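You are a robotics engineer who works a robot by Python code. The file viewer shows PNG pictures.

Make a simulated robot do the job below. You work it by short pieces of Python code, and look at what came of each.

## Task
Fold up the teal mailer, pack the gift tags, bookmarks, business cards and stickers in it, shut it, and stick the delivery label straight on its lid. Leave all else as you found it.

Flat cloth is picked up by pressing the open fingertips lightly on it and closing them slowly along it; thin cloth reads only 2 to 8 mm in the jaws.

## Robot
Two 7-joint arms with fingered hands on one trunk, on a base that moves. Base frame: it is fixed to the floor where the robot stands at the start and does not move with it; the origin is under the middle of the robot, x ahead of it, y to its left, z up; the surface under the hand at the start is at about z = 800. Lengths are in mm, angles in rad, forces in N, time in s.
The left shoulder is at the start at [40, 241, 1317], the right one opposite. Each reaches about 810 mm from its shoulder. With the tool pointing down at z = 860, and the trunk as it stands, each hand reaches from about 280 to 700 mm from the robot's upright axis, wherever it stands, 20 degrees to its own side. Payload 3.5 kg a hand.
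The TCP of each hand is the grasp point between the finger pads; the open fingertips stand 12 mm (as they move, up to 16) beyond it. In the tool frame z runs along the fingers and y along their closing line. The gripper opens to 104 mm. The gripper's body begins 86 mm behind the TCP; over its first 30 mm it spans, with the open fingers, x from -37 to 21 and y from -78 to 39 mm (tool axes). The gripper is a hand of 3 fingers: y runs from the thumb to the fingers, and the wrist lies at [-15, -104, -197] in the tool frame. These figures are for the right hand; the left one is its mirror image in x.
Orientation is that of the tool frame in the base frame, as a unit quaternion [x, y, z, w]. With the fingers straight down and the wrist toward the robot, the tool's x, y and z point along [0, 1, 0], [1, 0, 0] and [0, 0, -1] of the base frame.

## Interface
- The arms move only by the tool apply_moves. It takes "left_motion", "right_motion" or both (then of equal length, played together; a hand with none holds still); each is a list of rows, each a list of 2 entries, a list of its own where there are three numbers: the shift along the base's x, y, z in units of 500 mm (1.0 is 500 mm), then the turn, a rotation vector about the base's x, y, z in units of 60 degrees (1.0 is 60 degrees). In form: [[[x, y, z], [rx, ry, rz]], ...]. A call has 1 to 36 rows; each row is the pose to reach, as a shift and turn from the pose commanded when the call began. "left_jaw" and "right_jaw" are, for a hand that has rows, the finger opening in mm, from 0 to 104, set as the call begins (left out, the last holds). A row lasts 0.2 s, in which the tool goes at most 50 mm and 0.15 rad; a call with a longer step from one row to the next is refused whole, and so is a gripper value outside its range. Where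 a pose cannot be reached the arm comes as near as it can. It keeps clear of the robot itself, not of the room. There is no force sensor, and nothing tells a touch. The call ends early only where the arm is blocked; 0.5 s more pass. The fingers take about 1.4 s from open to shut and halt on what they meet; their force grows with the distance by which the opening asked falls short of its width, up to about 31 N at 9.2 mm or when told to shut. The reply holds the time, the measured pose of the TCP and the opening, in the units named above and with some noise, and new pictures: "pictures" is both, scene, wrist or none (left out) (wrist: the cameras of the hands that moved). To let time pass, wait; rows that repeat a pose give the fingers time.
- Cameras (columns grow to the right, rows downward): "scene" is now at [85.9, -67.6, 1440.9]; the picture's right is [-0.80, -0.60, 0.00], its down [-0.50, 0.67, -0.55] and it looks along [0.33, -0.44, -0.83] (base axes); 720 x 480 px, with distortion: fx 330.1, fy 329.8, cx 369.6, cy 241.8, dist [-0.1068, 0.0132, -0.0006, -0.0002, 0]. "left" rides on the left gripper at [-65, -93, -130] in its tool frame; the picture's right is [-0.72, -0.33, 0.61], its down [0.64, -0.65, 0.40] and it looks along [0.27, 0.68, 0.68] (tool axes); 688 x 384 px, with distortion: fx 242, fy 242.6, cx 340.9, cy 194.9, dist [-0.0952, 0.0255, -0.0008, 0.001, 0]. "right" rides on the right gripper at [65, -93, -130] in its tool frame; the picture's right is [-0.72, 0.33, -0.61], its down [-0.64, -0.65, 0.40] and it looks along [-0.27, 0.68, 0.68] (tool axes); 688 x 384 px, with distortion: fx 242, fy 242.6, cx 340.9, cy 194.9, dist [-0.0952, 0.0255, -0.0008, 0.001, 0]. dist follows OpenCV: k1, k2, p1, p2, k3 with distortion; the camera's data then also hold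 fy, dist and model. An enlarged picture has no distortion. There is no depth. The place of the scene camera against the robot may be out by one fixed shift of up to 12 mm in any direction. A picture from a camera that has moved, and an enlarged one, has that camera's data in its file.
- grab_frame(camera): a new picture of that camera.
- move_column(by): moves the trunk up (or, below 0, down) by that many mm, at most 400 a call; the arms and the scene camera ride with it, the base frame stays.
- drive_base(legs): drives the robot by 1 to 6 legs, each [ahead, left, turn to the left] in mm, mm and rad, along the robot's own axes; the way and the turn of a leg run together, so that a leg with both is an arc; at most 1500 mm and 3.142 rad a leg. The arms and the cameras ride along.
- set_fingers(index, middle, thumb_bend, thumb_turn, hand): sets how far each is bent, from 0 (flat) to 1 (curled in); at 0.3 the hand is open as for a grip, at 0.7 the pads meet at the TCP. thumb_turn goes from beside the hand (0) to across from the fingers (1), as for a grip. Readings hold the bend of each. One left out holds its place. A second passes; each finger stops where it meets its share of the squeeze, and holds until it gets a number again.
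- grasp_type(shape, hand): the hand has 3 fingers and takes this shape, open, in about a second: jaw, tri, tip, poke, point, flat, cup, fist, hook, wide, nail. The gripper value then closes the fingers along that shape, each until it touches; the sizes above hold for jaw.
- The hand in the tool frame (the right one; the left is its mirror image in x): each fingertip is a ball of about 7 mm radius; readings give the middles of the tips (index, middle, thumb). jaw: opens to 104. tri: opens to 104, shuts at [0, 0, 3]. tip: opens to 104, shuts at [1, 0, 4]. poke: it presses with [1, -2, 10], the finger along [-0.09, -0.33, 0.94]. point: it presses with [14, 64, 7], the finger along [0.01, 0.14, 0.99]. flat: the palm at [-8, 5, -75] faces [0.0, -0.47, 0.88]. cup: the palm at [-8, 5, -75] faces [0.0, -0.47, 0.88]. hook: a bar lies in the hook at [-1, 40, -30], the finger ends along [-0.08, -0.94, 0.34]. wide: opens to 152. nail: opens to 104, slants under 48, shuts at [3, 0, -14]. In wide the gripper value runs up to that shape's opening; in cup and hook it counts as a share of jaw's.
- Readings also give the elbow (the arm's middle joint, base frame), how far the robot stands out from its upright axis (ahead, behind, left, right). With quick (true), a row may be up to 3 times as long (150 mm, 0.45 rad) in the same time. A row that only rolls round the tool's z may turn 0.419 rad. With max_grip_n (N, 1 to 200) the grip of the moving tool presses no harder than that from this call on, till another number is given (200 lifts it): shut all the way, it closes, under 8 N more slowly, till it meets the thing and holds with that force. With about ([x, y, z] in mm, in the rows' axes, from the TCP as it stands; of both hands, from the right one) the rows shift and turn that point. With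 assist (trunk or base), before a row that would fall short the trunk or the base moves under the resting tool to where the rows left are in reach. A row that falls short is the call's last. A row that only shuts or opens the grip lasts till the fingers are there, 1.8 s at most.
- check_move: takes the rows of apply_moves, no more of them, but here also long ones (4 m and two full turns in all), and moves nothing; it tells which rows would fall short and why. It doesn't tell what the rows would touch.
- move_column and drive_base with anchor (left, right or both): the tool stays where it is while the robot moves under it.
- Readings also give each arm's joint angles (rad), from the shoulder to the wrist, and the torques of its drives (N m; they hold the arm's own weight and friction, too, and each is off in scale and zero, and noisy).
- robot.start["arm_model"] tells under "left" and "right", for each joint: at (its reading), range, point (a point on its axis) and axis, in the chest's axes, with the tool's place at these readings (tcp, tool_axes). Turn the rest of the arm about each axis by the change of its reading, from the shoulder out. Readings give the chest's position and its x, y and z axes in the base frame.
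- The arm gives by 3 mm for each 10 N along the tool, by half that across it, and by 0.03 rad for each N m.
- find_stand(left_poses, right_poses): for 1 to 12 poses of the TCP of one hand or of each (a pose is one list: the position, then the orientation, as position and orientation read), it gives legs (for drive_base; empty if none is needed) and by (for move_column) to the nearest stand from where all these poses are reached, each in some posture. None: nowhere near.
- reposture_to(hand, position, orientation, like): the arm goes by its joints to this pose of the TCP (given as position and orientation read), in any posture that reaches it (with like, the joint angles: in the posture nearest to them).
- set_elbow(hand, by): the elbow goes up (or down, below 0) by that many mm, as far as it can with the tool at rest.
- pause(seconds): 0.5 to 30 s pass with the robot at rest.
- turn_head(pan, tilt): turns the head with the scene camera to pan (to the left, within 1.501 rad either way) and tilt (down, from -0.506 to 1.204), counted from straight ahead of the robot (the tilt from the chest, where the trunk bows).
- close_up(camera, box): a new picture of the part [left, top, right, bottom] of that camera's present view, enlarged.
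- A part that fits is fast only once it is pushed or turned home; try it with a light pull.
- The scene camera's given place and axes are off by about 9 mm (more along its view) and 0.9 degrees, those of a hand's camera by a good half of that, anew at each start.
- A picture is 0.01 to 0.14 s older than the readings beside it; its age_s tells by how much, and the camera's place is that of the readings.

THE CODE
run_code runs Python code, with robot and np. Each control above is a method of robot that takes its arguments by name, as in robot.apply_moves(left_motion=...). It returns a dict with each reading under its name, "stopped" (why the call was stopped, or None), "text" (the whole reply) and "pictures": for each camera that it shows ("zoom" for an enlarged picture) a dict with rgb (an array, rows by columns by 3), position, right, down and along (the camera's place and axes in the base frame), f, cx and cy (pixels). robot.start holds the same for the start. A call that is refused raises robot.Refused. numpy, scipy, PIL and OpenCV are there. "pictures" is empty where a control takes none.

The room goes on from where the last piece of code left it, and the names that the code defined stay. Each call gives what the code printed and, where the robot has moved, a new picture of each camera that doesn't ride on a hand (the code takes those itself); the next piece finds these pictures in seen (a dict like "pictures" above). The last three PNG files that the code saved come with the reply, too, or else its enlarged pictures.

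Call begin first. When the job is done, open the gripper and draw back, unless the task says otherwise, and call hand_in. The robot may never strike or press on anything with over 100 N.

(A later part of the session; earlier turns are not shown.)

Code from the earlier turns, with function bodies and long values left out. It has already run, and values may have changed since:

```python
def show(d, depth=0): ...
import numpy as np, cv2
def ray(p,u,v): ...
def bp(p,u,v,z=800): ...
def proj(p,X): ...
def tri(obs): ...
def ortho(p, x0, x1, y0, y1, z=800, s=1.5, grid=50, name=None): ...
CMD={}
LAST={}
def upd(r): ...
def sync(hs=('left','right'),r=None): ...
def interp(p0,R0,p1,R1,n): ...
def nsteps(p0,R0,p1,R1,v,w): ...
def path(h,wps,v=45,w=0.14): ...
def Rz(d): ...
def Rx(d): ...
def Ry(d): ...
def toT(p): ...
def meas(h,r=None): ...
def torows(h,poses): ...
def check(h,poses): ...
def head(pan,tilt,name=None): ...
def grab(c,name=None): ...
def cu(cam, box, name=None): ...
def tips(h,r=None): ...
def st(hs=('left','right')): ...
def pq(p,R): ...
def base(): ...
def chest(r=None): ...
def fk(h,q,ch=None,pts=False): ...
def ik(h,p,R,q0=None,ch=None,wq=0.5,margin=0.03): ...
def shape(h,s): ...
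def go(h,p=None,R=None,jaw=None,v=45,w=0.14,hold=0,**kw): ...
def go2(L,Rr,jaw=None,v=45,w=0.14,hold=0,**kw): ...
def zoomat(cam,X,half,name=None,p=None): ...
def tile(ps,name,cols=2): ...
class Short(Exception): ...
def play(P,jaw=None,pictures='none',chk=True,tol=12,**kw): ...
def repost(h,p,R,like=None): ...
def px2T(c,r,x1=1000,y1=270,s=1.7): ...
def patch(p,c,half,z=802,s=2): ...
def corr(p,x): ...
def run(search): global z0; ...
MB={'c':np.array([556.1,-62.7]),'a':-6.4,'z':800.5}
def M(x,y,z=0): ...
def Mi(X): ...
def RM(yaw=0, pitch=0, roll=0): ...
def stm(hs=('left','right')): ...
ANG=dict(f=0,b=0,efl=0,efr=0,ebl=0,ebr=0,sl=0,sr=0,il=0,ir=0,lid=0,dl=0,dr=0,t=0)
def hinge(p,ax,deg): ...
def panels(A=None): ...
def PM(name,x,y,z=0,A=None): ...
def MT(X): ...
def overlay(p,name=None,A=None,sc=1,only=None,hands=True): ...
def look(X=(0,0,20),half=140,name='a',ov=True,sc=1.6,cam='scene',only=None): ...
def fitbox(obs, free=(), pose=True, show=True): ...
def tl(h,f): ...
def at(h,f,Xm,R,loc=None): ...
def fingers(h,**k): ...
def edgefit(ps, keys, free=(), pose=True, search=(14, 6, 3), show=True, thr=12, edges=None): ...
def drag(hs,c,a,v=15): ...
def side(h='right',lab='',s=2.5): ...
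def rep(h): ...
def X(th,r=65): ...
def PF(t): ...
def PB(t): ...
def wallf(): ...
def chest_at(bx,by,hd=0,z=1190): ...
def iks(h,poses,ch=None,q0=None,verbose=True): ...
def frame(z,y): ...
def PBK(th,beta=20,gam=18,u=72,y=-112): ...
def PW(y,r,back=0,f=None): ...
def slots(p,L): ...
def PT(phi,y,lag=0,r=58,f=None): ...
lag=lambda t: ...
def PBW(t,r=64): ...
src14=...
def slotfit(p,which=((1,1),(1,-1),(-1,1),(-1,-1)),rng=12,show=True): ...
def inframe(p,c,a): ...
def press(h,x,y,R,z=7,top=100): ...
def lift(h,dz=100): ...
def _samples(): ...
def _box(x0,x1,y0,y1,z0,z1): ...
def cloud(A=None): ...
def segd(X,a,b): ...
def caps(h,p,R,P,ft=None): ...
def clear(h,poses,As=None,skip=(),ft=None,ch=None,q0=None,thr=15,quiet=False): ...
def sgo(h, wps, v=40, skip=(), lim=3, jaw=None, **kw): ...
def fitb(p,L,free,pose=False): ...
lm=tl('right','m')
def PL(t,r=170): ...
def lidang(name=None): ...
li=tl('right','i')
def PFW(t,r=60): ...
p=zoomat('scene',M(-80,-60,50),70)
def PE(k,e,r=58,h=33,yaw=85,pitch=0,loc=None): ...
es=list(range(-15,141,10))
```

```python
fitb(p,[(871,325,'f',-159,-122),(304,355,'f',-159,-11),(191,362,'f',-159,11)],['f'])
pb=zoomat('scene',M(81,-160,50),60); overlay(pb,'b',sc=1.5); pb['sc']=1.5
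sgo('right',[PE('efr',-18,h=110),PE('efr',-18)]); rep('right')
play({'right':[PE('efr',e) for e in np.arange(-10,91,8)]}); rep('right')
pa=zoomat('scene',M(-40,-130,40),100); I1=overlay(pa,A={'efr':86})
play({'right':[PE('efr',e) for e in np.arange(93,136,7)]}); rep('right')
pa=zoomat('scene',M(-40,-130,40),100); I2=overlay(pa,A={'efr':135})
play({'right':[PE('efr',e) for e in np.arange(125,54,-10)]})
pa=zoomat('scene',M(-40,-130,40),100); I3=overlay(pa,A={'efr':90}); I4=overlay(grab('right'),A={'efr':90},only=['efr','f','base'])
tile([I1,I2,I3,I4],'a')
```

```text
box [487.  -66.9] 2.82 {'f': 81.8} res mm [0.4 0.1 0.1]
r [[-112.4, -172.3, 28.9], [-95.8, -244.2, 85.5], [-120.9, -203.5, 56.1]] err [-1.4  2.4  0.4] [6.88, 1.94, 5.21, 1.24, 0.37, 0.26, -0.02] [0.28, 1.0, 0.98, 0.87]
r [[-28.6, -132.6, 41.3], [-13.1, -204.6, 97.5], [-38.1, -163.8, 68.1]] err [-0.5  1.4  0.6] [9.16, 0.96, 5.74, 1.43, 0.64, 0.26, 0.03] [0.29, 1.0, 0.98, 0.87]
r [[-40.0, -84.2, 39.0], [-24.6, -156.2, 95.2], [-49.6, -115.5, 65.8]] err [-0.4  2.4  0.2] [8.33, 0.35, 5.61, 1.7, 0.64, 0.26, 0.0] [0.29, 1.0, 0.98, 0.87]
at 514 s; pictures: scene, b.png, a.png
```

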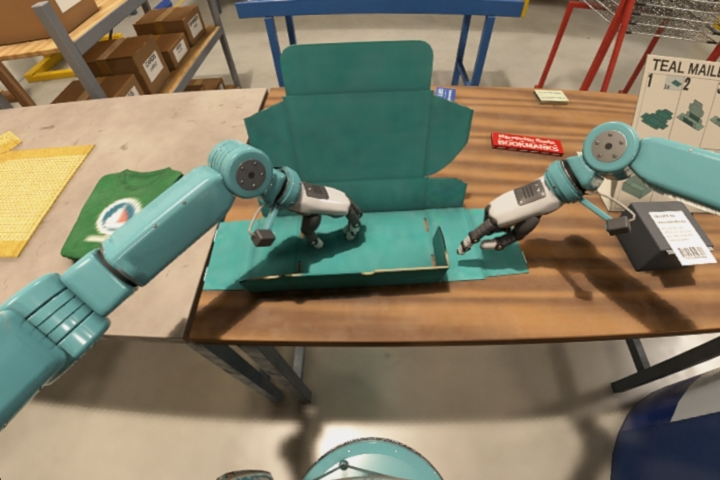

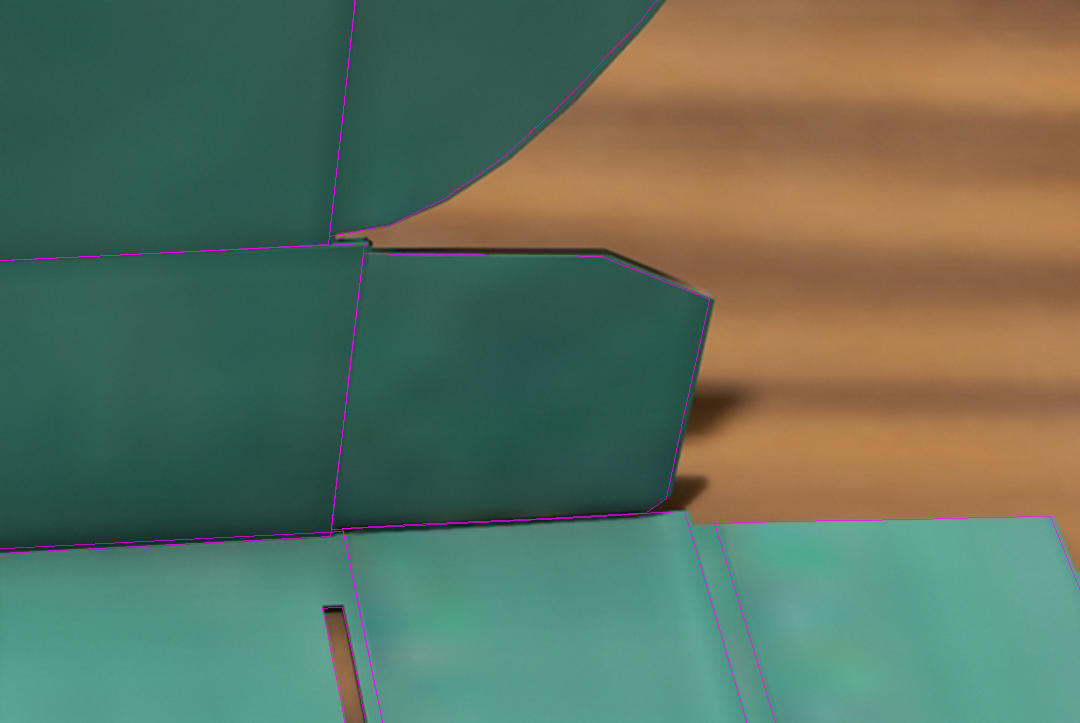

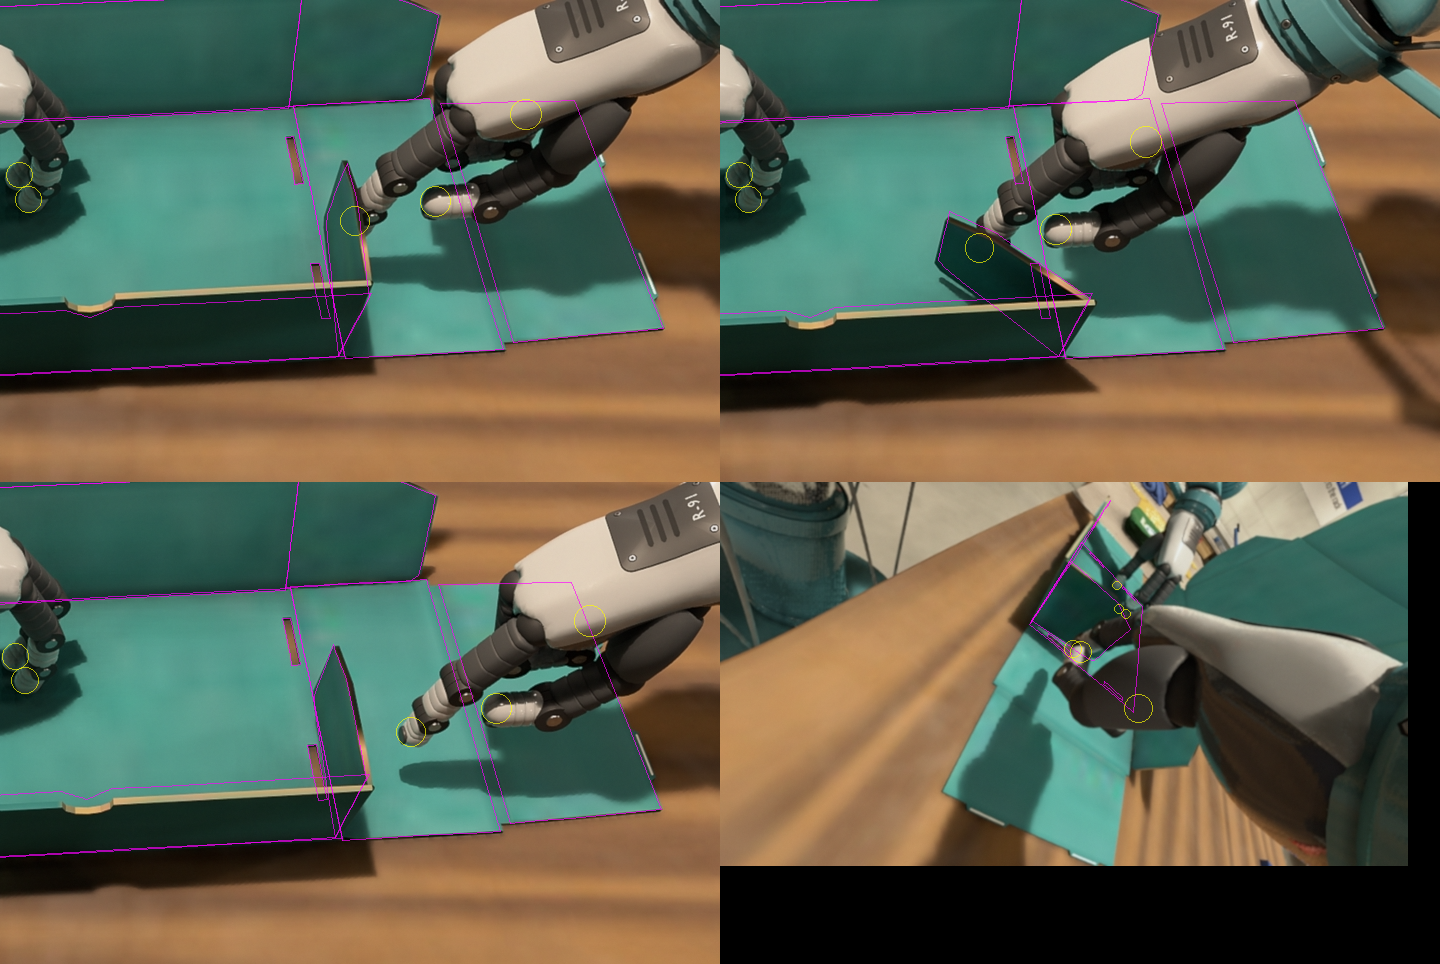

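```python
ANG['efr']=91; ANG['f']=77; ANG['b']=78.3
def PEb(k,e,b,**kw):
    sv=ANG['b']; ANG['b']=b; P=PE(k,e,yaw=np.interp(e,[60,135],[88,70]),**kw); ANG['b']=sv; return P
bb=lambda e: np.interp(e,[0,20,90,135],[78.3,86,88,83])
es=list(np.arange(-10,91,8))+list(np.arange(93,136,7))
clear('right',[PEb('ebr',e,bb(e)) for e in es],[{'ebr':max(e,0),'b':bb(e)} for e in es])
wps=[(CMD['right'][0]+[0,-80,20],None),at('right','i',(40,-260,45),RM(88),li),at('right','i',(118,-240,40),RM(88),li),PEb('ebr',-18,78.3)]
clear('right',path('right',wps,20)); print(check('right',wps+[PEb('ebr',e,bb(e)) for e in es]))
```

```text
right ik err 23.6 margin 0.16 close: [('idx2', 'ebr', -2, 2), ('idx1', 'ebr', -1, 1), ('thb2', 'ebr', 6, 0)]
right ik err 39.1 margin 0.16 close: [('thb2', 'ebr', 9, 18), ('idx1', 'ebr', 11, 18), ('idx2', 'ebr', 13, 18)]
Traceback (most recent call last):
  File "code81", line 8, in <module>
    clear('right',path('right',wps,20)); print(check('right',wps+[PEb('ebr',e,bb(e)) for e in es]))
                                               ~~~~~^^^^^^^^^^^^^^^^^^^^^^^^^^^^^^^^^^^^^^^^^^^^^^
TypeError: unsupported operand type(s) for *: 'NoneType' and 'scipy.spatial.transform._rotation.Rotation'
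at 514 s; pictures: none, as the robot has not moved
```

```python
sgo('right',[at('right','i',(-50,-250,60),RM(80),li)])
go('left',CMD['left'][0]+[0,0,16],v=5)
r=upd(robot.drive_base(legs=[[70,0,0]],anchor='left')); sync(); print(base(),r['stopped'],r['stands out']); stm()
p=zoomat('scene',M(0,0,0),130); slotfit(p)
go('left',M(10,45,20),RM(-70)); go('left',M(10,45,7),v=4); rep('left')
wps=[at('right','i',(40,-260,45),RM(88),li),at('right','i',(118,-240,40),RM(88),li),PEb('ebr',-18,78.3)]
clear('right',path('right',wps,20)); clear('right',[PEb('ebr',e,bb(e)) for e in es],[{'ebr':max(e,0),'b':bb(e)} for e in es])
print(check('right',wps+[PEb('ebr',e,bb(e)) for e in es]))
```

```text
(array([ 42.3, -73.9]), np.float64(-0.2)) None [525.0, 240.0, 451.0, 557.0]
left M [12.6 61.  22.8] err [0. 0. 0.] [0. 0. 0.] w 48.8 tips [[17.4, 30.2, 18.0], [33.0, 35.0, 19.0], [1.5, 91.9, 19.3]] q [0.76, 0.55, -0.91, 1.83, 0.99, -1.15, -0.26]
right M [  20.8 -314.7   62.3] err [0. 0. 0.] [0. 0. 0.] w 0.0 tips [[17.6, -249.8, 62.0], [28.6, -323.7, 119.0], [7.2, -280.8, 89.7]] q [1.35, 1.1, -1.51, 1.49, 2.08, -1.03, -1.3]
slots 3 box [486.2 -66.5] 3.06 shift [-0.8  0.5] 0.24 res 0.3
l [[15.1, 14.5, 9.1], [31.2, 20.1, 10.7], [-1.5, 77.6, 10.9]] err [0.2 0.3 7. ] [7.25, 2.4, 0.45, 0.45, -0.55, -0.19, 0.2] [0.52, 0.52, 0.5, 1.0]
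right ik err 0.0 margin 0.44 close: [('thb2', 'ebr', 9, 10), ('idx1', 'ebr', 11, 10), ('idx2', 'ebr', 13, 10)]
right ik err 0.0 margin 0.76 close: [('idx2', 'ebr', -2, 2), ('idx1', 'ebr', -1, 1), ('thb2', 'ebr', 6, 0)]
every row is in reach
right fingertips at the last pose, as now bent (base frame): [[433.0, -342.0, 839.0], [407.0, -411.0, 896.0], [409.0, -364.0, 866.0]]
at 520 s; pictures: scene, 924_zoom.png
```

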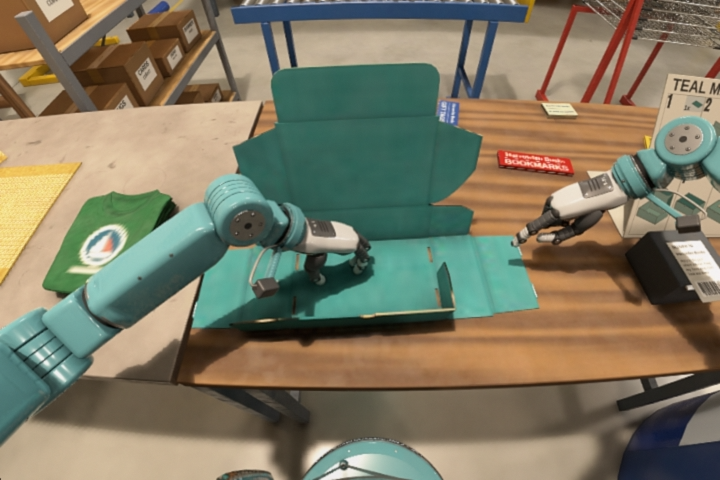

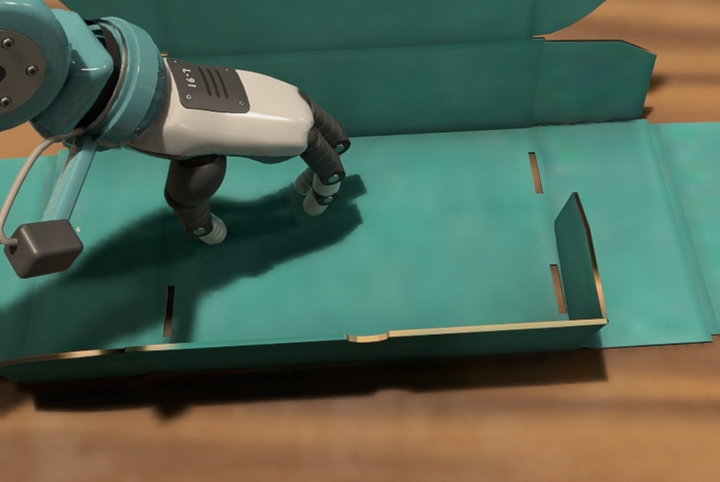

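```python
sgo('right',wps,v=30); rep('right')
play({'right':[PEb('ebr',e,bb(e)) for e in np.arange(-10,91,8)]}); rep('right')
pa=zoomat('scene',M(40,-130,40),100); I1=overlay(pa,A={'ebr':86,'b':88})
play({'right':[PEb('ebr',e,bb(e)) for e in np.arange(93,136,7)]}); rep('right')
pa=zoomat('scene',M(40,-130,40),100); I2=overlay(pa,A={'ebr':135,'b':83})
play({'right':[PEb('ebr',e,83) for e in np.arange(125,64,-10)]})
sgo('right',[at('right','i',(20,-230,70),RM(80),li)],lim=-5)
ANG['ebr']=90; ANG['b']=80
pa=zoomat('scene',M(0,-130,40),100); I3=overlay(pa); I4=overlay(grab('right'),only=['efr','ebr','f','base','b'])
tile([I1,I2,I3,I4],'a')
```

```text
r [[111.4, -174.0, 25.7], [132.6, -245.1, 83.2], [105.4, -205.8, 53.6]] err [-1.4  0.7 -0.5] [10.31, 1.35, 4.29, 1.01, 0.68, -0.12, -0.03] [0.28, 1.0, 0.98, 0.87]
r [[24.5, -135.2, 32.6], [38.2, -207.4, 89.5], [15.7, -165.3, 60.0]] err [ 0.1 -0.3 -2.2] [8.19, 1.39, 5.93, 1.93, 0.6, 0.33, 0.06] [0.29, 1.0, 0.98, 0.87]
r [[40.0, -87.0, 35.7], [38.8, -160.0, 93.0], [25.0, -114.3, 63.5]] err [ 0.6  0.1 -1.5] [8.6, 0.98, 5.82, 1.89, 0.34, 0.69, 0.0] [0.29, 1.0, 0.98, 0.87]
at 530 s; pictures: scene, a.png
```

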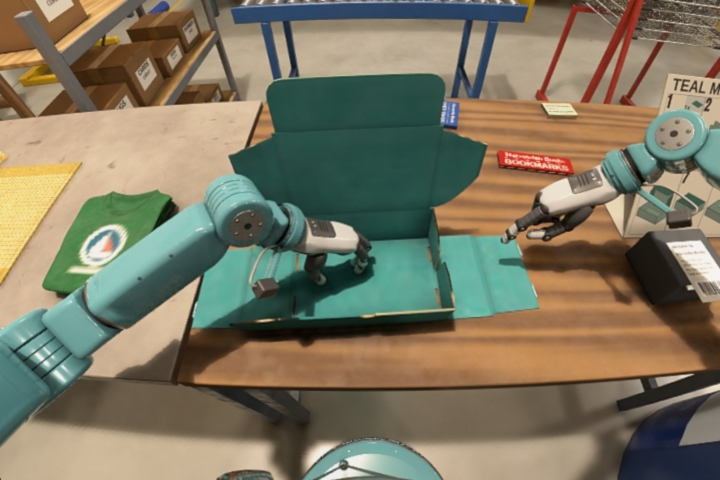

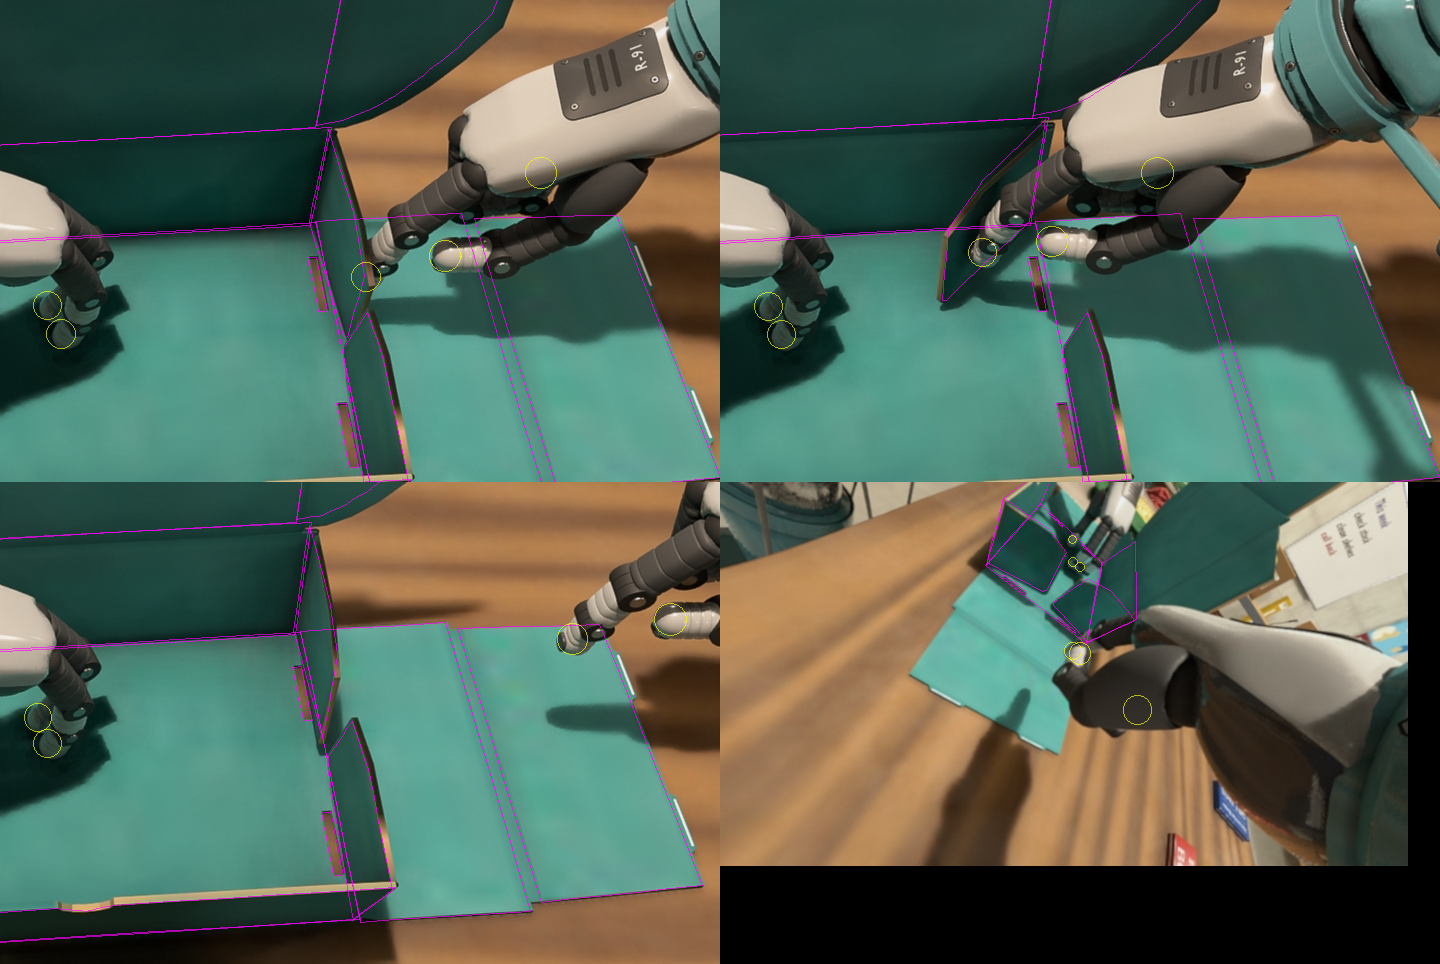

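```python
ANG.update(b=83,ebr=91)
lift('left',120)
sgo('left',[(M(-60,280,140),RM(-75))])
shape('left','point'); shape('right','jaw')
TIPB=[(n,'base') for n in('idx2','mid2','thb2')]
sgo('right',[(M(5,-220,150),RM(70))],jaw=50)
sgo('right',[(M(8,-42,130),RM(70)),(M(8,-42,17),None)],v=30,skip=TIPB); go('right',M(8,-42,7),v=4); rep('right')
ll=tl('left','i'); print(LAST['left_fingertips'])
p=zoomat('scene',M(0,0,0),130); slotfit(p)
pa=zoomat('scene',M(0,160,40),110); overlay(pa,'a',sc=1.5)
es=list(range(-15,141,10))
clear('left',[PE('efl',e) for e in es],[{'efl':max(e,0)} for e in es])
```

```text
r [[15.2, -6.9, 8.6], [30.6, -14.5, 8.7], [-2.5, -71.6, 8.8]] err [1.6 2.1 5.3] [5.34, 1.42, 1.01, 0.8, -0.25, -0.46, -0.09] [0.51, 0.51, 0.5, 1.0]
[[-14.3, 63.2, -1.1], [10.1, -7.2, -57.3], [-18.1, 30.9, -27.0]]
slots 4 box [482.8 -69.4] 0.6 shift [-3.6 -2.7] -2.46 res 7.9
left ik err 0.0 margin 0.39 close: [('idx2', 'efl', -6, 4), ('idx1', 'efl', -4, 1), ('mid1', 'efl', 6, 0), ('mid2', 'efl', 9, 0), ('thb2', 'efl', 11, 2)]
at 541 s; pictures: scene, a.png
```

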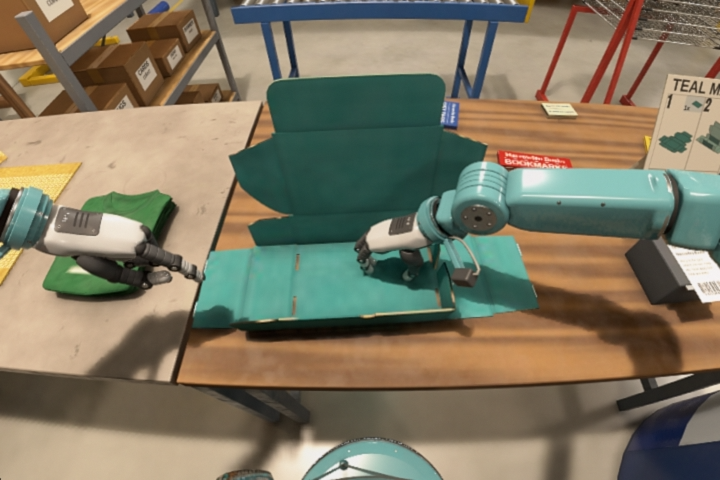

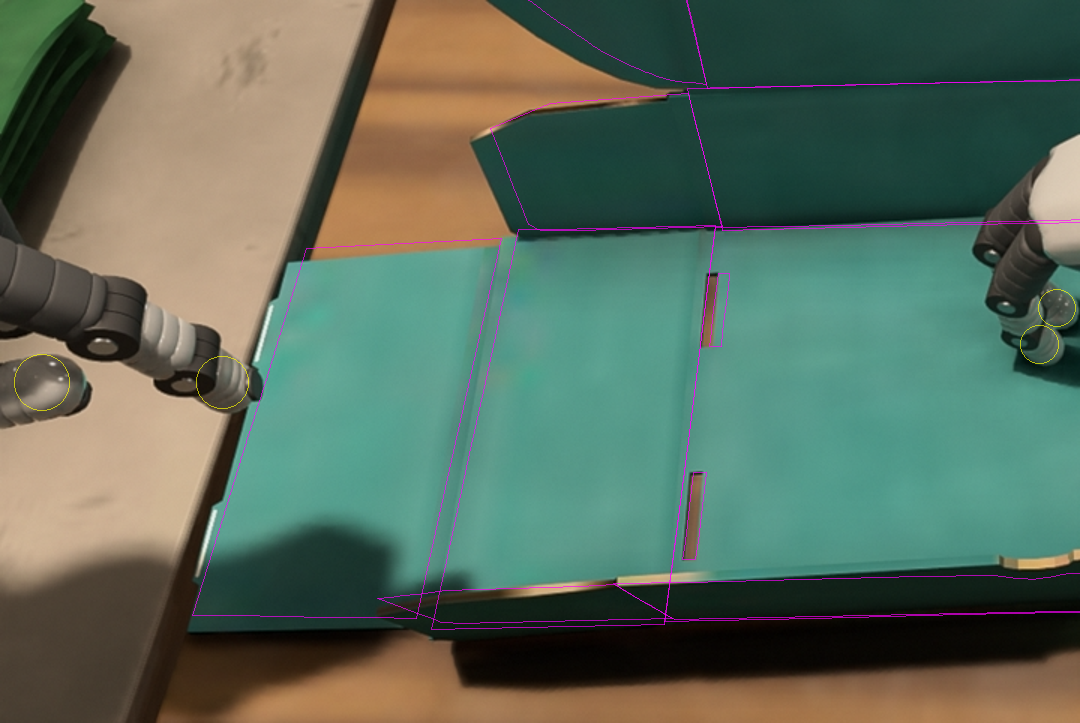

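```python
src14=src14.replace("    MB['c']=MB['c']+Rz","    if abs(res).max()>1.5:\n        print('slotfit rejected',np.round(Tg-S,1).tolist()); return False\n    MB['c']=MB['c']+Rz"); open('lib14.py','w').write(src14); exec(src14)
MB['c']=np.array([486.2,-66.5]); MB['a']=3.06
slotfit(p,which=((1,1),(-1,1),(-1,-1)))
ANG['f']=77
sgo('left',[PE('efl',-20,h=110),PE('efl',-20)]); rep('left')
play({'left':[PE('efl',e) for e in np.arange(-10,91,8)]}); rep('left')
play({'left':[PE('efl',e) for e in np.arange(93,136,7)]}); rep('left')
pa=zoomat('scene',M(-40,130,40),100); I1=overlay(pa,A={'efl':135})
play({'left':[PE('efl',e) for e in np.arange(125,54,-10)]})
ANG['efl']=91
pa=zoomat('scene',M(-40,130,40),100); I2=overlay(pa)
tile([I1,I2],'a')
wps=[at('left','i',(-40,250,55),RM(-85),ll),at('left','i',(40,260,45),RM(-88),ll),at('left','i',(118,240,40),RM(-88),ll),PEb('ebl',-18,83)]
bb=lambda e: np.interp(e,[0,20,90,135],[83,88,88,83])
es=list(np.arange(-10,91,8))+list(np.arange(93,136,7))
clear('left',path('left',wps,20)); clear('left',[PEb('ebl',e,bb(e)) for e in es],[{'ebl':max(e,0),'b':bb(e)} for e in es])
```

```text
slots 3 box [486.6 -67.1] 2.57 shift [ 0.4 -0.6] -0.49 res 0.3
Traceback (most recent call last):
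  File "code85", line 5, in <module>
    sgo('left',[PE('efl',-20,h=110),PE('efl',-20)]); rep('left')
    ~~~^^^^^^^^^^^^^^^^^^^^^^^^^^^^^^^^^^^^^^^^^^^^
Short: would touch [('mid1', 'efl', 3, 8)]
at 541 s; pictures: none, as the robot has not moved
```

```python
sgo('left',[PE('efl',-25,h=110,yaw=80),PE('efl',-25,yaw=80)]); rep('left')
play({'left':[PE('efl',e,yaw=min(85,80+e/8)) for e in np.arange(-18,91,8)]}); rep('left')
play({'left':[PE('efl',e) for e in np.arange(93,136,7)]}); rep('left')
pa=zoomat('scene',M(-40,130,40),100); I1=overlay(pa,A={'efl':135})
play({'left':[PE('efl',e) for e in np.arange(125,54,-10)]})
ANG['efl']=91
pa=zoomat('scene',M(-40,130,40),100); I2=overlay(pa)
tile([I1,I2],'a')
wps=[at('left','i',(-40,250,55),RM(-85),ll),at('left','i',(40,260,45),RM(-88),ll),at('left','i',(118,240,40),RM(-88),ll),PEb('ebl',-18,83)]
bb=lambda e: np.interp(e,[0,20,90,135],[83,88,88,83])
es=list(np.arange(-10,91,8))+list(np.arange(93,136,7))
clear('left',path('left',wps,20)); clear('left',[PEb('ebl',e,bb(e)) for e in es],[{'ebl':max(e,0),'b':bb(e)} for e in es])
```

```text
l [[-121.4, 172.6, 21.7], [-109.7, 245.4, 79.0], [-130.7, 203.7, 47.7]] err [-2.2  1.5 -2.3] [5.43, 8.2, 3.44, 1.97, 0.12, 0.45, 0.29] [0.28, 1.0, 0.99, 0.87]
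l [[-33.9, 134.6, 43.0], [-16.1, 206.2, 100.2], [-40.6, 166.4, 68.9]] err [-1.3  0.6 -1.1] [9.1, 4.85, 4.26, 2.68, 0.42, 0.34, 0.34] [0.29, 1.0, 0.99, 0.87]
l [[-42.1, 87.6, 39.9], [-25.4, 159.8, 97.9], [-49.8, 119.9, 66.7]] err [-0.3  1.4 -1.1] [8.84, 3.28, 3.37, 3.04, 0.4, 0.43, 0.31] [0.29, 1.0, 0.99, 0.87]
left ik err 0.0 margin 0.50 close: [('thb2', 'ebl', 12, 18), ('idx1', 'ebl', 14, 18)]
left ik err 0.0 margin 0.59 close: [('idx2', 'ebl', 0, 2), ('idx1', 'ebl', 1, 2), ('thb2', 'ebl', 6, 1)]
at 551 s; pictures: scene, a.png
```

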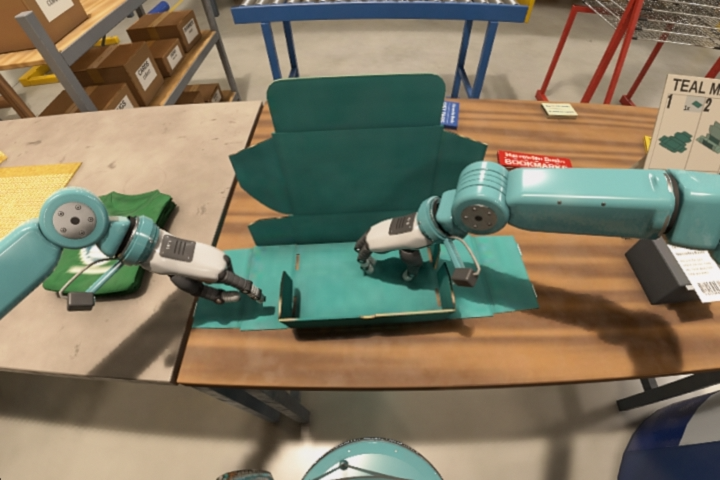

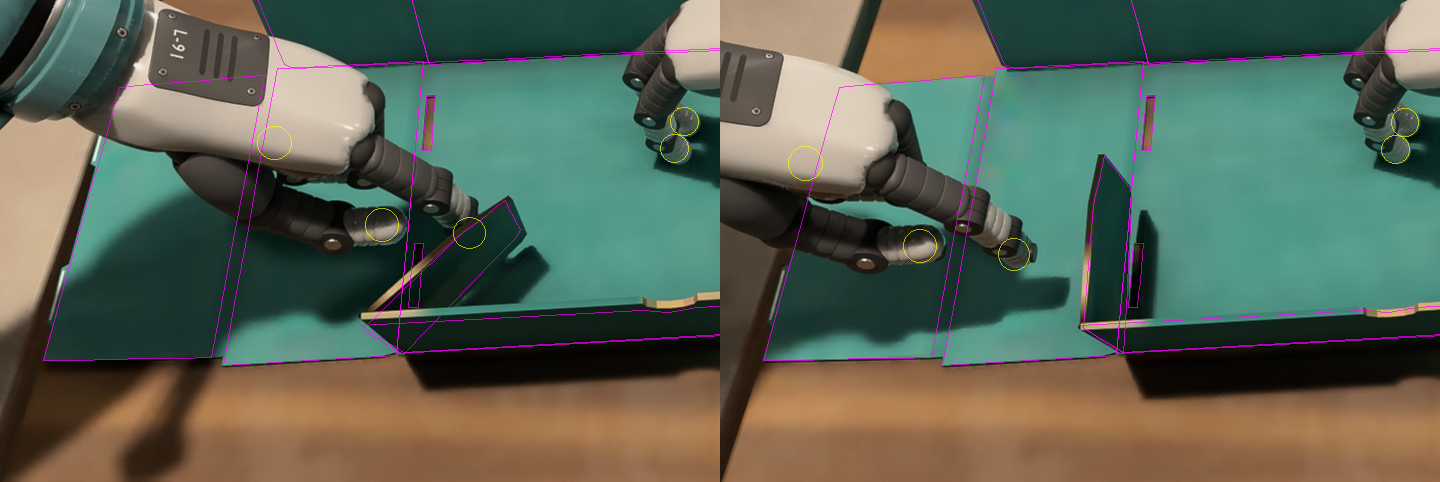

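```python
sgo('left',wps,v=30); rep('left')
play({'left':[PEb('ebl',e,bb(e)) for e in np.arange(-10,91,8)]}); rep('left')
play({'left':[PEb('ebl',e,bb(e)) for e in np.arange(93,136,7)]}); rep('left')
pa=zoomat('scene',M(40,130,40),100); I1=overlay(pa,A={'ebl':135,'b':83})
play({'left':[PEb('ebl',e,83) for e in np.arange(125,64,-10)]})
ANG['ebl']=91
sgo('left',[at('left','i',(0,240,80),RM(-80),ll)],lim=-5)
p=zoomat('scene',M(0,0,0),130); slotfit(p,which=((1,1),(-1,1),(-1,-1)))
pa=zoomat('scene',M(0,130,40),100); I2=overlay(pa); I3=overlay(grab('left'),only=['efl','ebl','f','base','b'])
tile([I1,I2,I3],'a')
```

```text
l [[112.3, 175.4, 27.5], [133.8, 244.3, 86.1], [107.1, 206.1, 54.7]] err [ 2.   0.7 -1. ] [13.22, 3.26, 3.6, 2.55, 0.41, 0.1, 0.17] [0.29, 1.0, 0.99, 0.87]
l [[24.4, 134.6, 35.6], [37.8, 206.3, 92.2], [15.6, 165.2, 60.8]] err [-0.6  1.2 -0.4] [10.78, 4.32, 4.04, 3.1, 0.58, 0.31, 0.31] [0.3, 1.0, 0.99, 0.87]
l [[39.0, 87.9, 37.5], [36.9, 161.3, 94.8], [23.5, 116.4, 63.7]] err [-0.5  1.4  0.8] [10.82, 2.99, 3.96, 3.12, 0.01, 0.53, 0.35] [0.28, 1.0, 0.99, 0.87]
slotfit: only 1 [[0.3 0.2]]
at 562 s; pictures: scene, a.png
```

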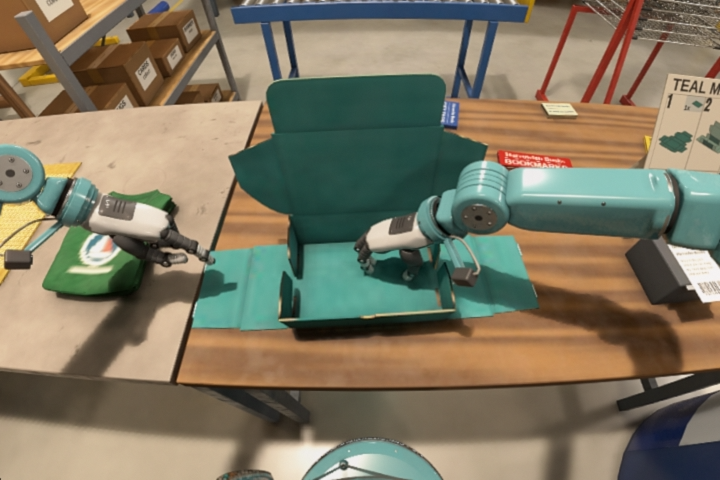

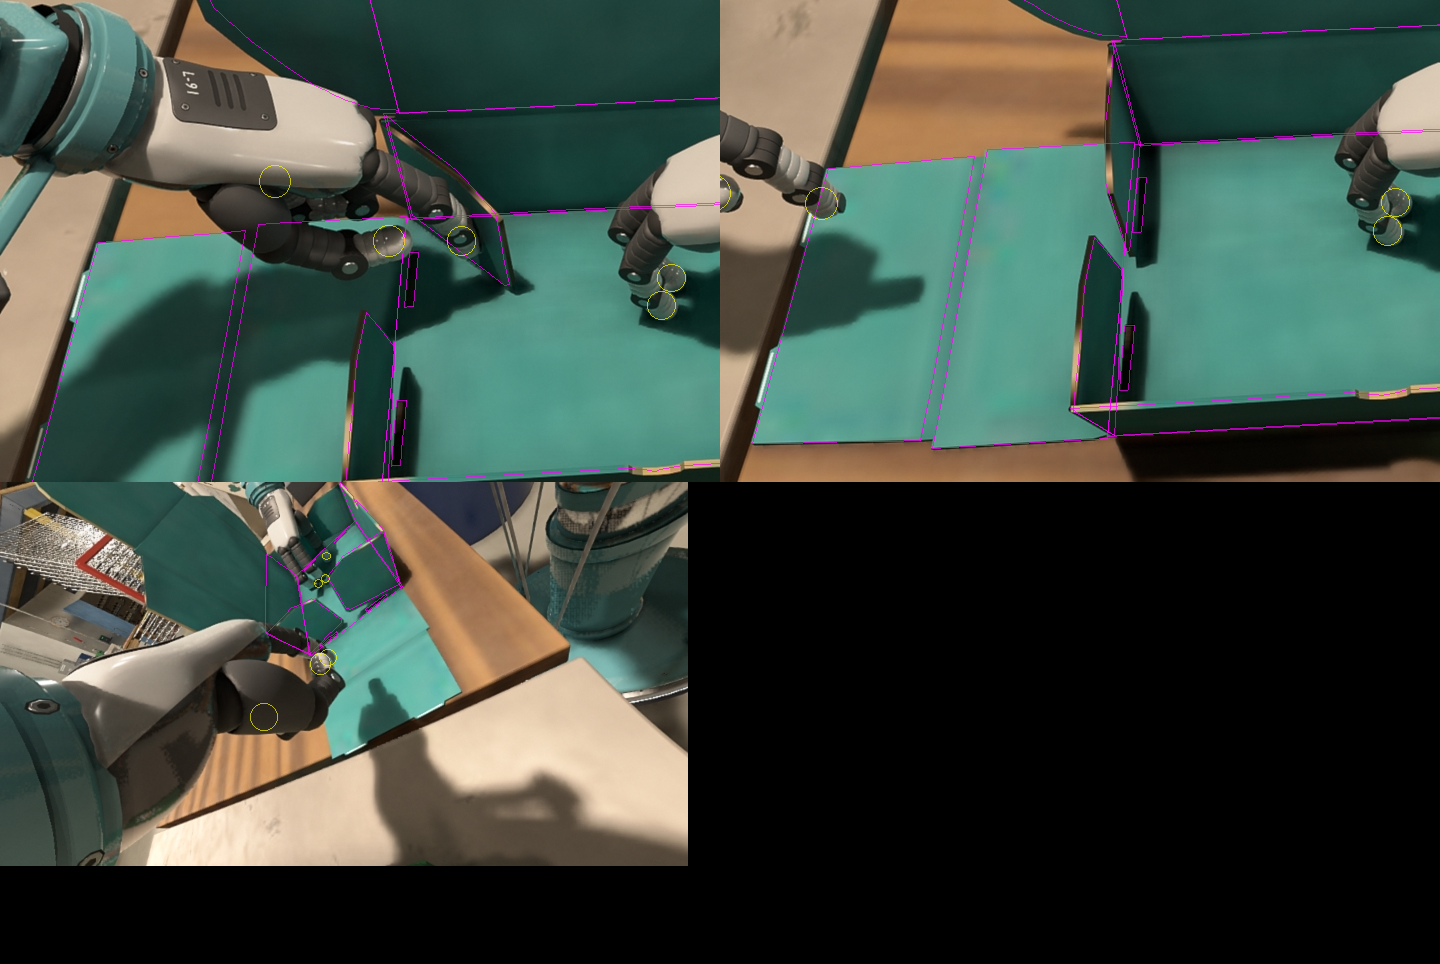

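```python
lift('right',130)
sgo('right',[(M(-60,-130,170),RM(30))],jaw=36)
shape('left','nail'); sgo('left',[(M(-10,330,130),RM(-88,15))],jaw=48)
go('left',hold=4); fingers('left',index=1,middle=1); upd(robot.pause(seconds=2)); print(LAST['left_fingertips'])
r=upd(robot.drive_base(legs=[[-65,0,0]])); sync(); print(base())
p=zoomat('scene',M(0,0,0),200); edgefit([p],['il','ir'],search=(6,3,2))
p=zoomat('scene',M(0,0,40),150); overlay(p,'a',sc=1.5); p['sc']=1.5
```

```text
left [0.86, 1.0, 0.38, 1.0] [[-6.0, -5.7, -34.0], [9.8, -7.6, -57.6], [-0.6, -32.2, -13.7]]
[[-5.6, -5.5, -59.3], [9.8, -7.6, -57.6], [-0.6, -32.2, -13.7]]
(array([-20.4, -74.1]), np.float64(-0.4))
box [487.6 -65. ] 2.79 {} n 57 of 82 med 0.29
at 574 s; pictures: scene, a.png
```

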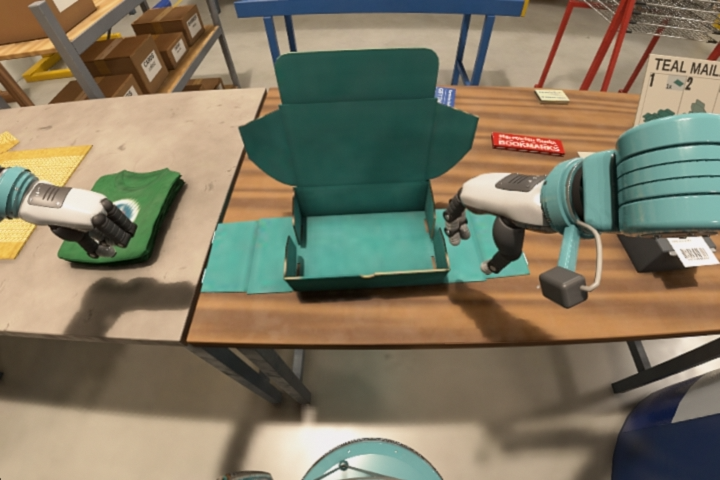

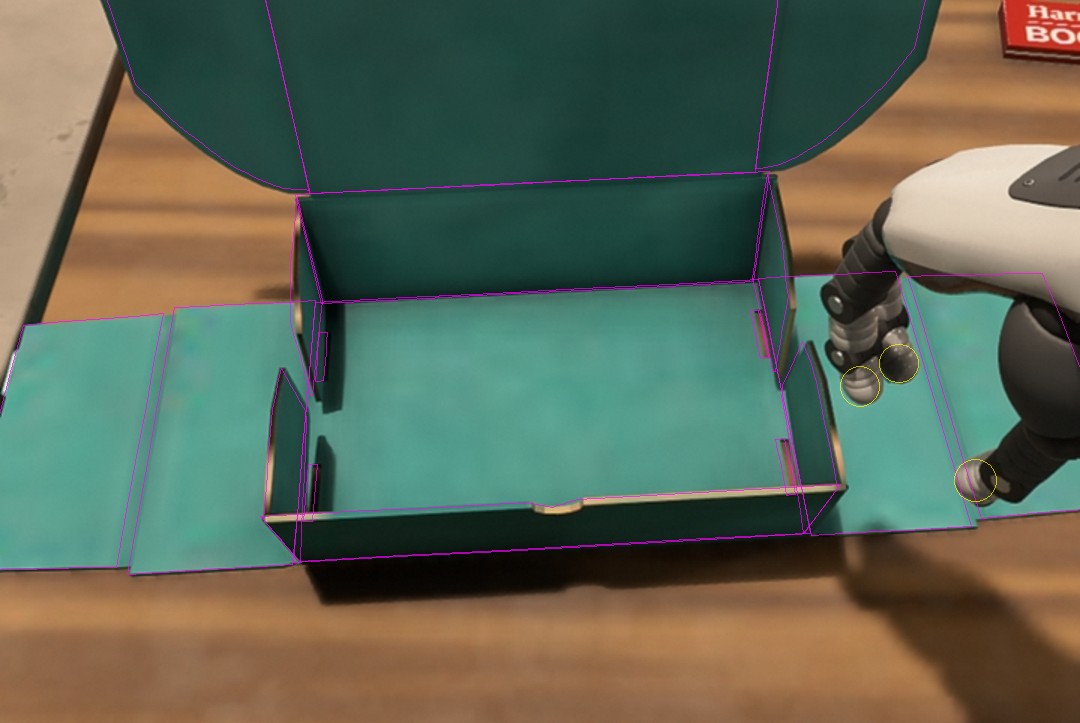

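```python
ANG['f']=77.5; ANG['b']=85
sgo('right',[PW(-60,58,70),PW(-60,58)],v=25)
go('right',jaw=0,hold=6); rep('right')
lt=tl('left','t'); RLs=RM(-88,15)
sgo('left',[at('left','t',(-12,305,60),RLs,lt),at('left','t',(-12,305,9),RLs,lt)],v=25); rep('left')
play({'right':[PT(t,-60) for t in np.arange(2,16.1,2)]}); rep('right')
tile([zoomat('left',M(-12,286,15),150),zoomat('scene',M(0,150,40),150)],'a')
```

```text
r [[-90.3, -54.2, 54.7], [-90.6, -68.5, 56.4], [-101.0, -59.0, 54.4]] err [-0.6 -0.8  2.4] [7.13, 0.17, 4.55, 2.64, -0.81, 0.01, 0.04] [0.71, 0.71, 0.68, 1.0]
l [[-17.7, 291.5, 60.8], [-2.3, 293.6, 58.6], [-13.1, 305.5, 9.8]] err [-1.2  0.5  0.9] [10.98, 7.03, 3.76, 2.42, 0.48, -0.03, 0.3] [1.0, 1.0, 0.38, 1.0]
r [[-68.4, -53.1, 97.3], [-67.8, -69.6, 96.9], [-78.7, -58.0, 100.0]] err [0.1 0.2 0.1] [7.82, -0.45, 4.89, 1.96, -0.72, -0.02, 0.05] [0.71, 0.71, 0.68, 1.0]
at 584 s; pictures: scene, a.png
```

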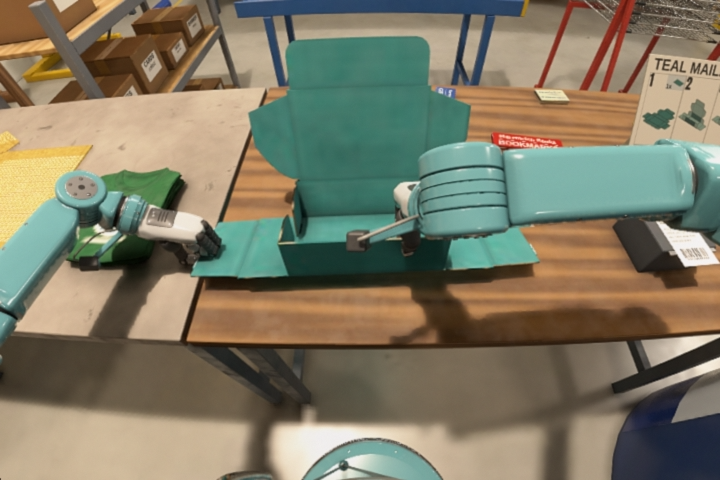

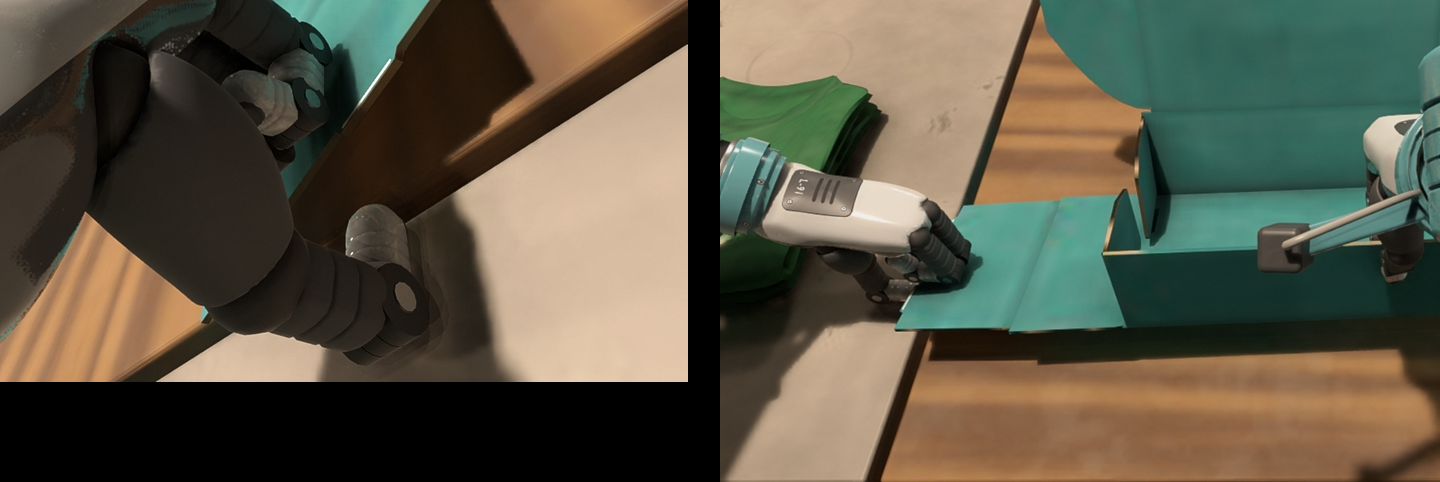

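```python
go('left',*at('left','t',(-8,272,9),RLs,lt),v=10); rep('left')
a=zoomat('left',M(-12,280,15),150)
play({'right':[PT(t,-60) for t in np.arange(14,-0.1,-2)]})
go('right',jaw=50,hold=5)
go('right',M(-84,-68,45),RM(8,0),v=10); go('right',M(-80,-70,17),v=14); go('right',M(-80,-70,7),v=4); rep('right')
p=zoomat('scene',M(0,100,40),170)
tile([a,zoomat('left',M(-12,280,15),150),overlay(p,A={'sl':6})],'a')
```

```text
l [[-13.8, 258.6, 60.4], [1.5, 260.7, 58.2], [-9.2, 272.7, 9.4]] err [-1.3  0.7  0.4] [11.04, 5.55, 3.58, 2.87, 0.62, 0.05, 0.25] [1.0, 1.0, 0.38, 1.0]
r [[-48.1, -58.9, 8.9], [-45.8, -74.8, 11.0], [-111.6, -74.2, 10.0]] err [0.8 0.7 6.2] [5.7, 0.04, 2.99, 2.4, 0.05, 0.12, 0.0] [0.51, 0.51, 0.51, 1.0]
at 593 s; pictures: scene, a.png
```

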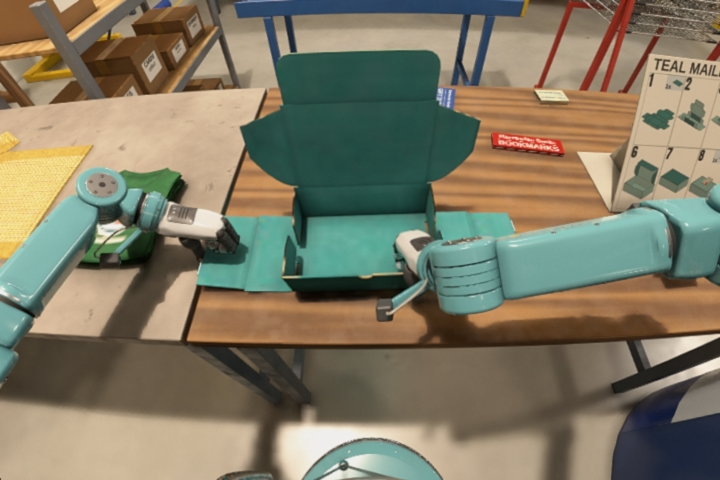

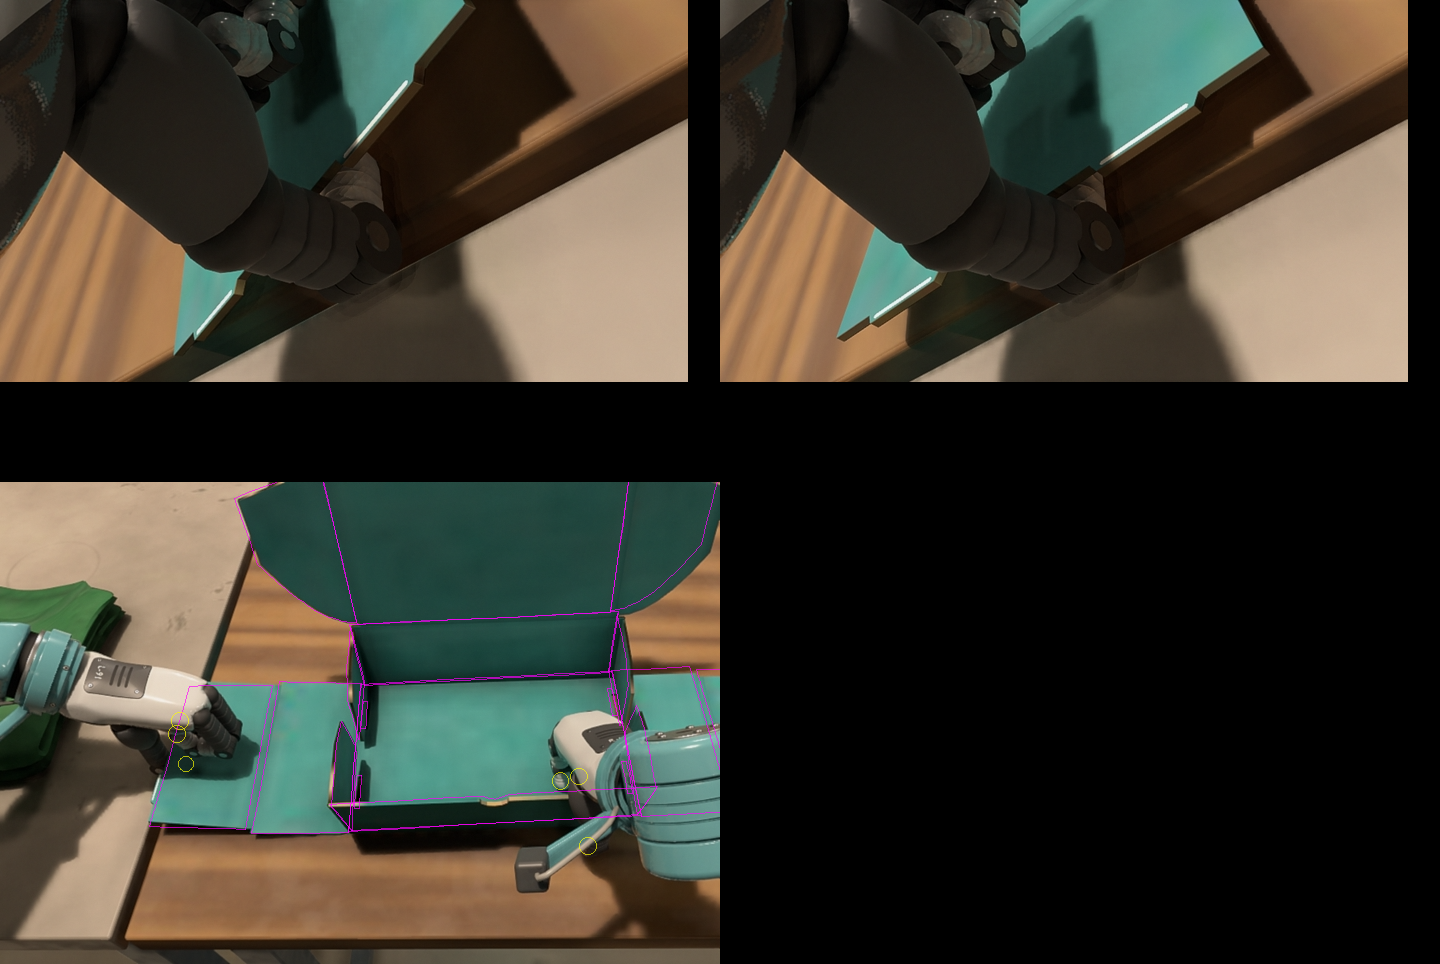

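```python
def PS(s,A,tot,d,pitch,x=-5,loc=None,f='t',off=8.8,yaw=88):
    n='l' if s==1 else 'r'; hd='left' if s==1 else 'right'
    X=PM('i'+n,x,s*(209.5+d),-off,A={'s'+n:A,'i'+n:tot})
    return at(hd,f,X,RM(-s*yaw,pitch),loc)
def sch(A): return (A,min(38,A*0.9),np.interp(A,[4,25,50],[62,60,54]),np.interp(A,[4,40],[15,28]))
play({'left':[PS(1,*sch(A),loc=lt) for A in np.arange(5,30.1,2.5)]}); rep('left')
p=zoomat('scene',M(0,150,60),150); I1=overlay(p,A={'sl':30,'il':27},only=['sl','il'])
play({'left':[PS(1,*sch(A),loc=lt) for A in np.arange(33,60.1,3)]}); rep('left'); rep('right')
p=zoomat('scene',M(0,150,60),150); I2=overlay(p,A={'sl':60,'il':38},only=['sl','il'])
tile([I1,I2,overlay(grab('right'),A={'sl':60,'il':38},only=['sl','il']),overlay(grab('left'),A={'sl':60,'il':38},only=['sl','il'])],'a')
```

```text
l [[-10.4, 231.4, 142.9], [4.9, 233.1, 140.4], [-5.6, 236.9, 90.3]] err [-0.6  0.8  2.8] [11.15, 4.75, 4.5, 3.45, 0.81, 0.29, 0.33] [1.0, 1.0, 0.38, 1.0]
l [[-10.7, 164.5, 181.1], [4.6, 166.1, 178.6], [-6.1, 166.9, 128.3]] err [-1.2  1.1  0.6] [11.67, 3.74, 4.25, 3.41, 0.65, 0.47, 0.24] [1.0, 1.0, 0.38, 1.0]
r [[-47.1, -58.7, 8.3], [-44.6, -75.4, 9.1], [-110.5, -73.7, 9.4]] err [1.9 1.2 5.8] [5.8, 0.59, 2.82, 1.4, 0.19, 0.0, -0.04] [0.51, 0.5, 0.5, 1.0]
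at 598 s; pictures: scene, a.png
```

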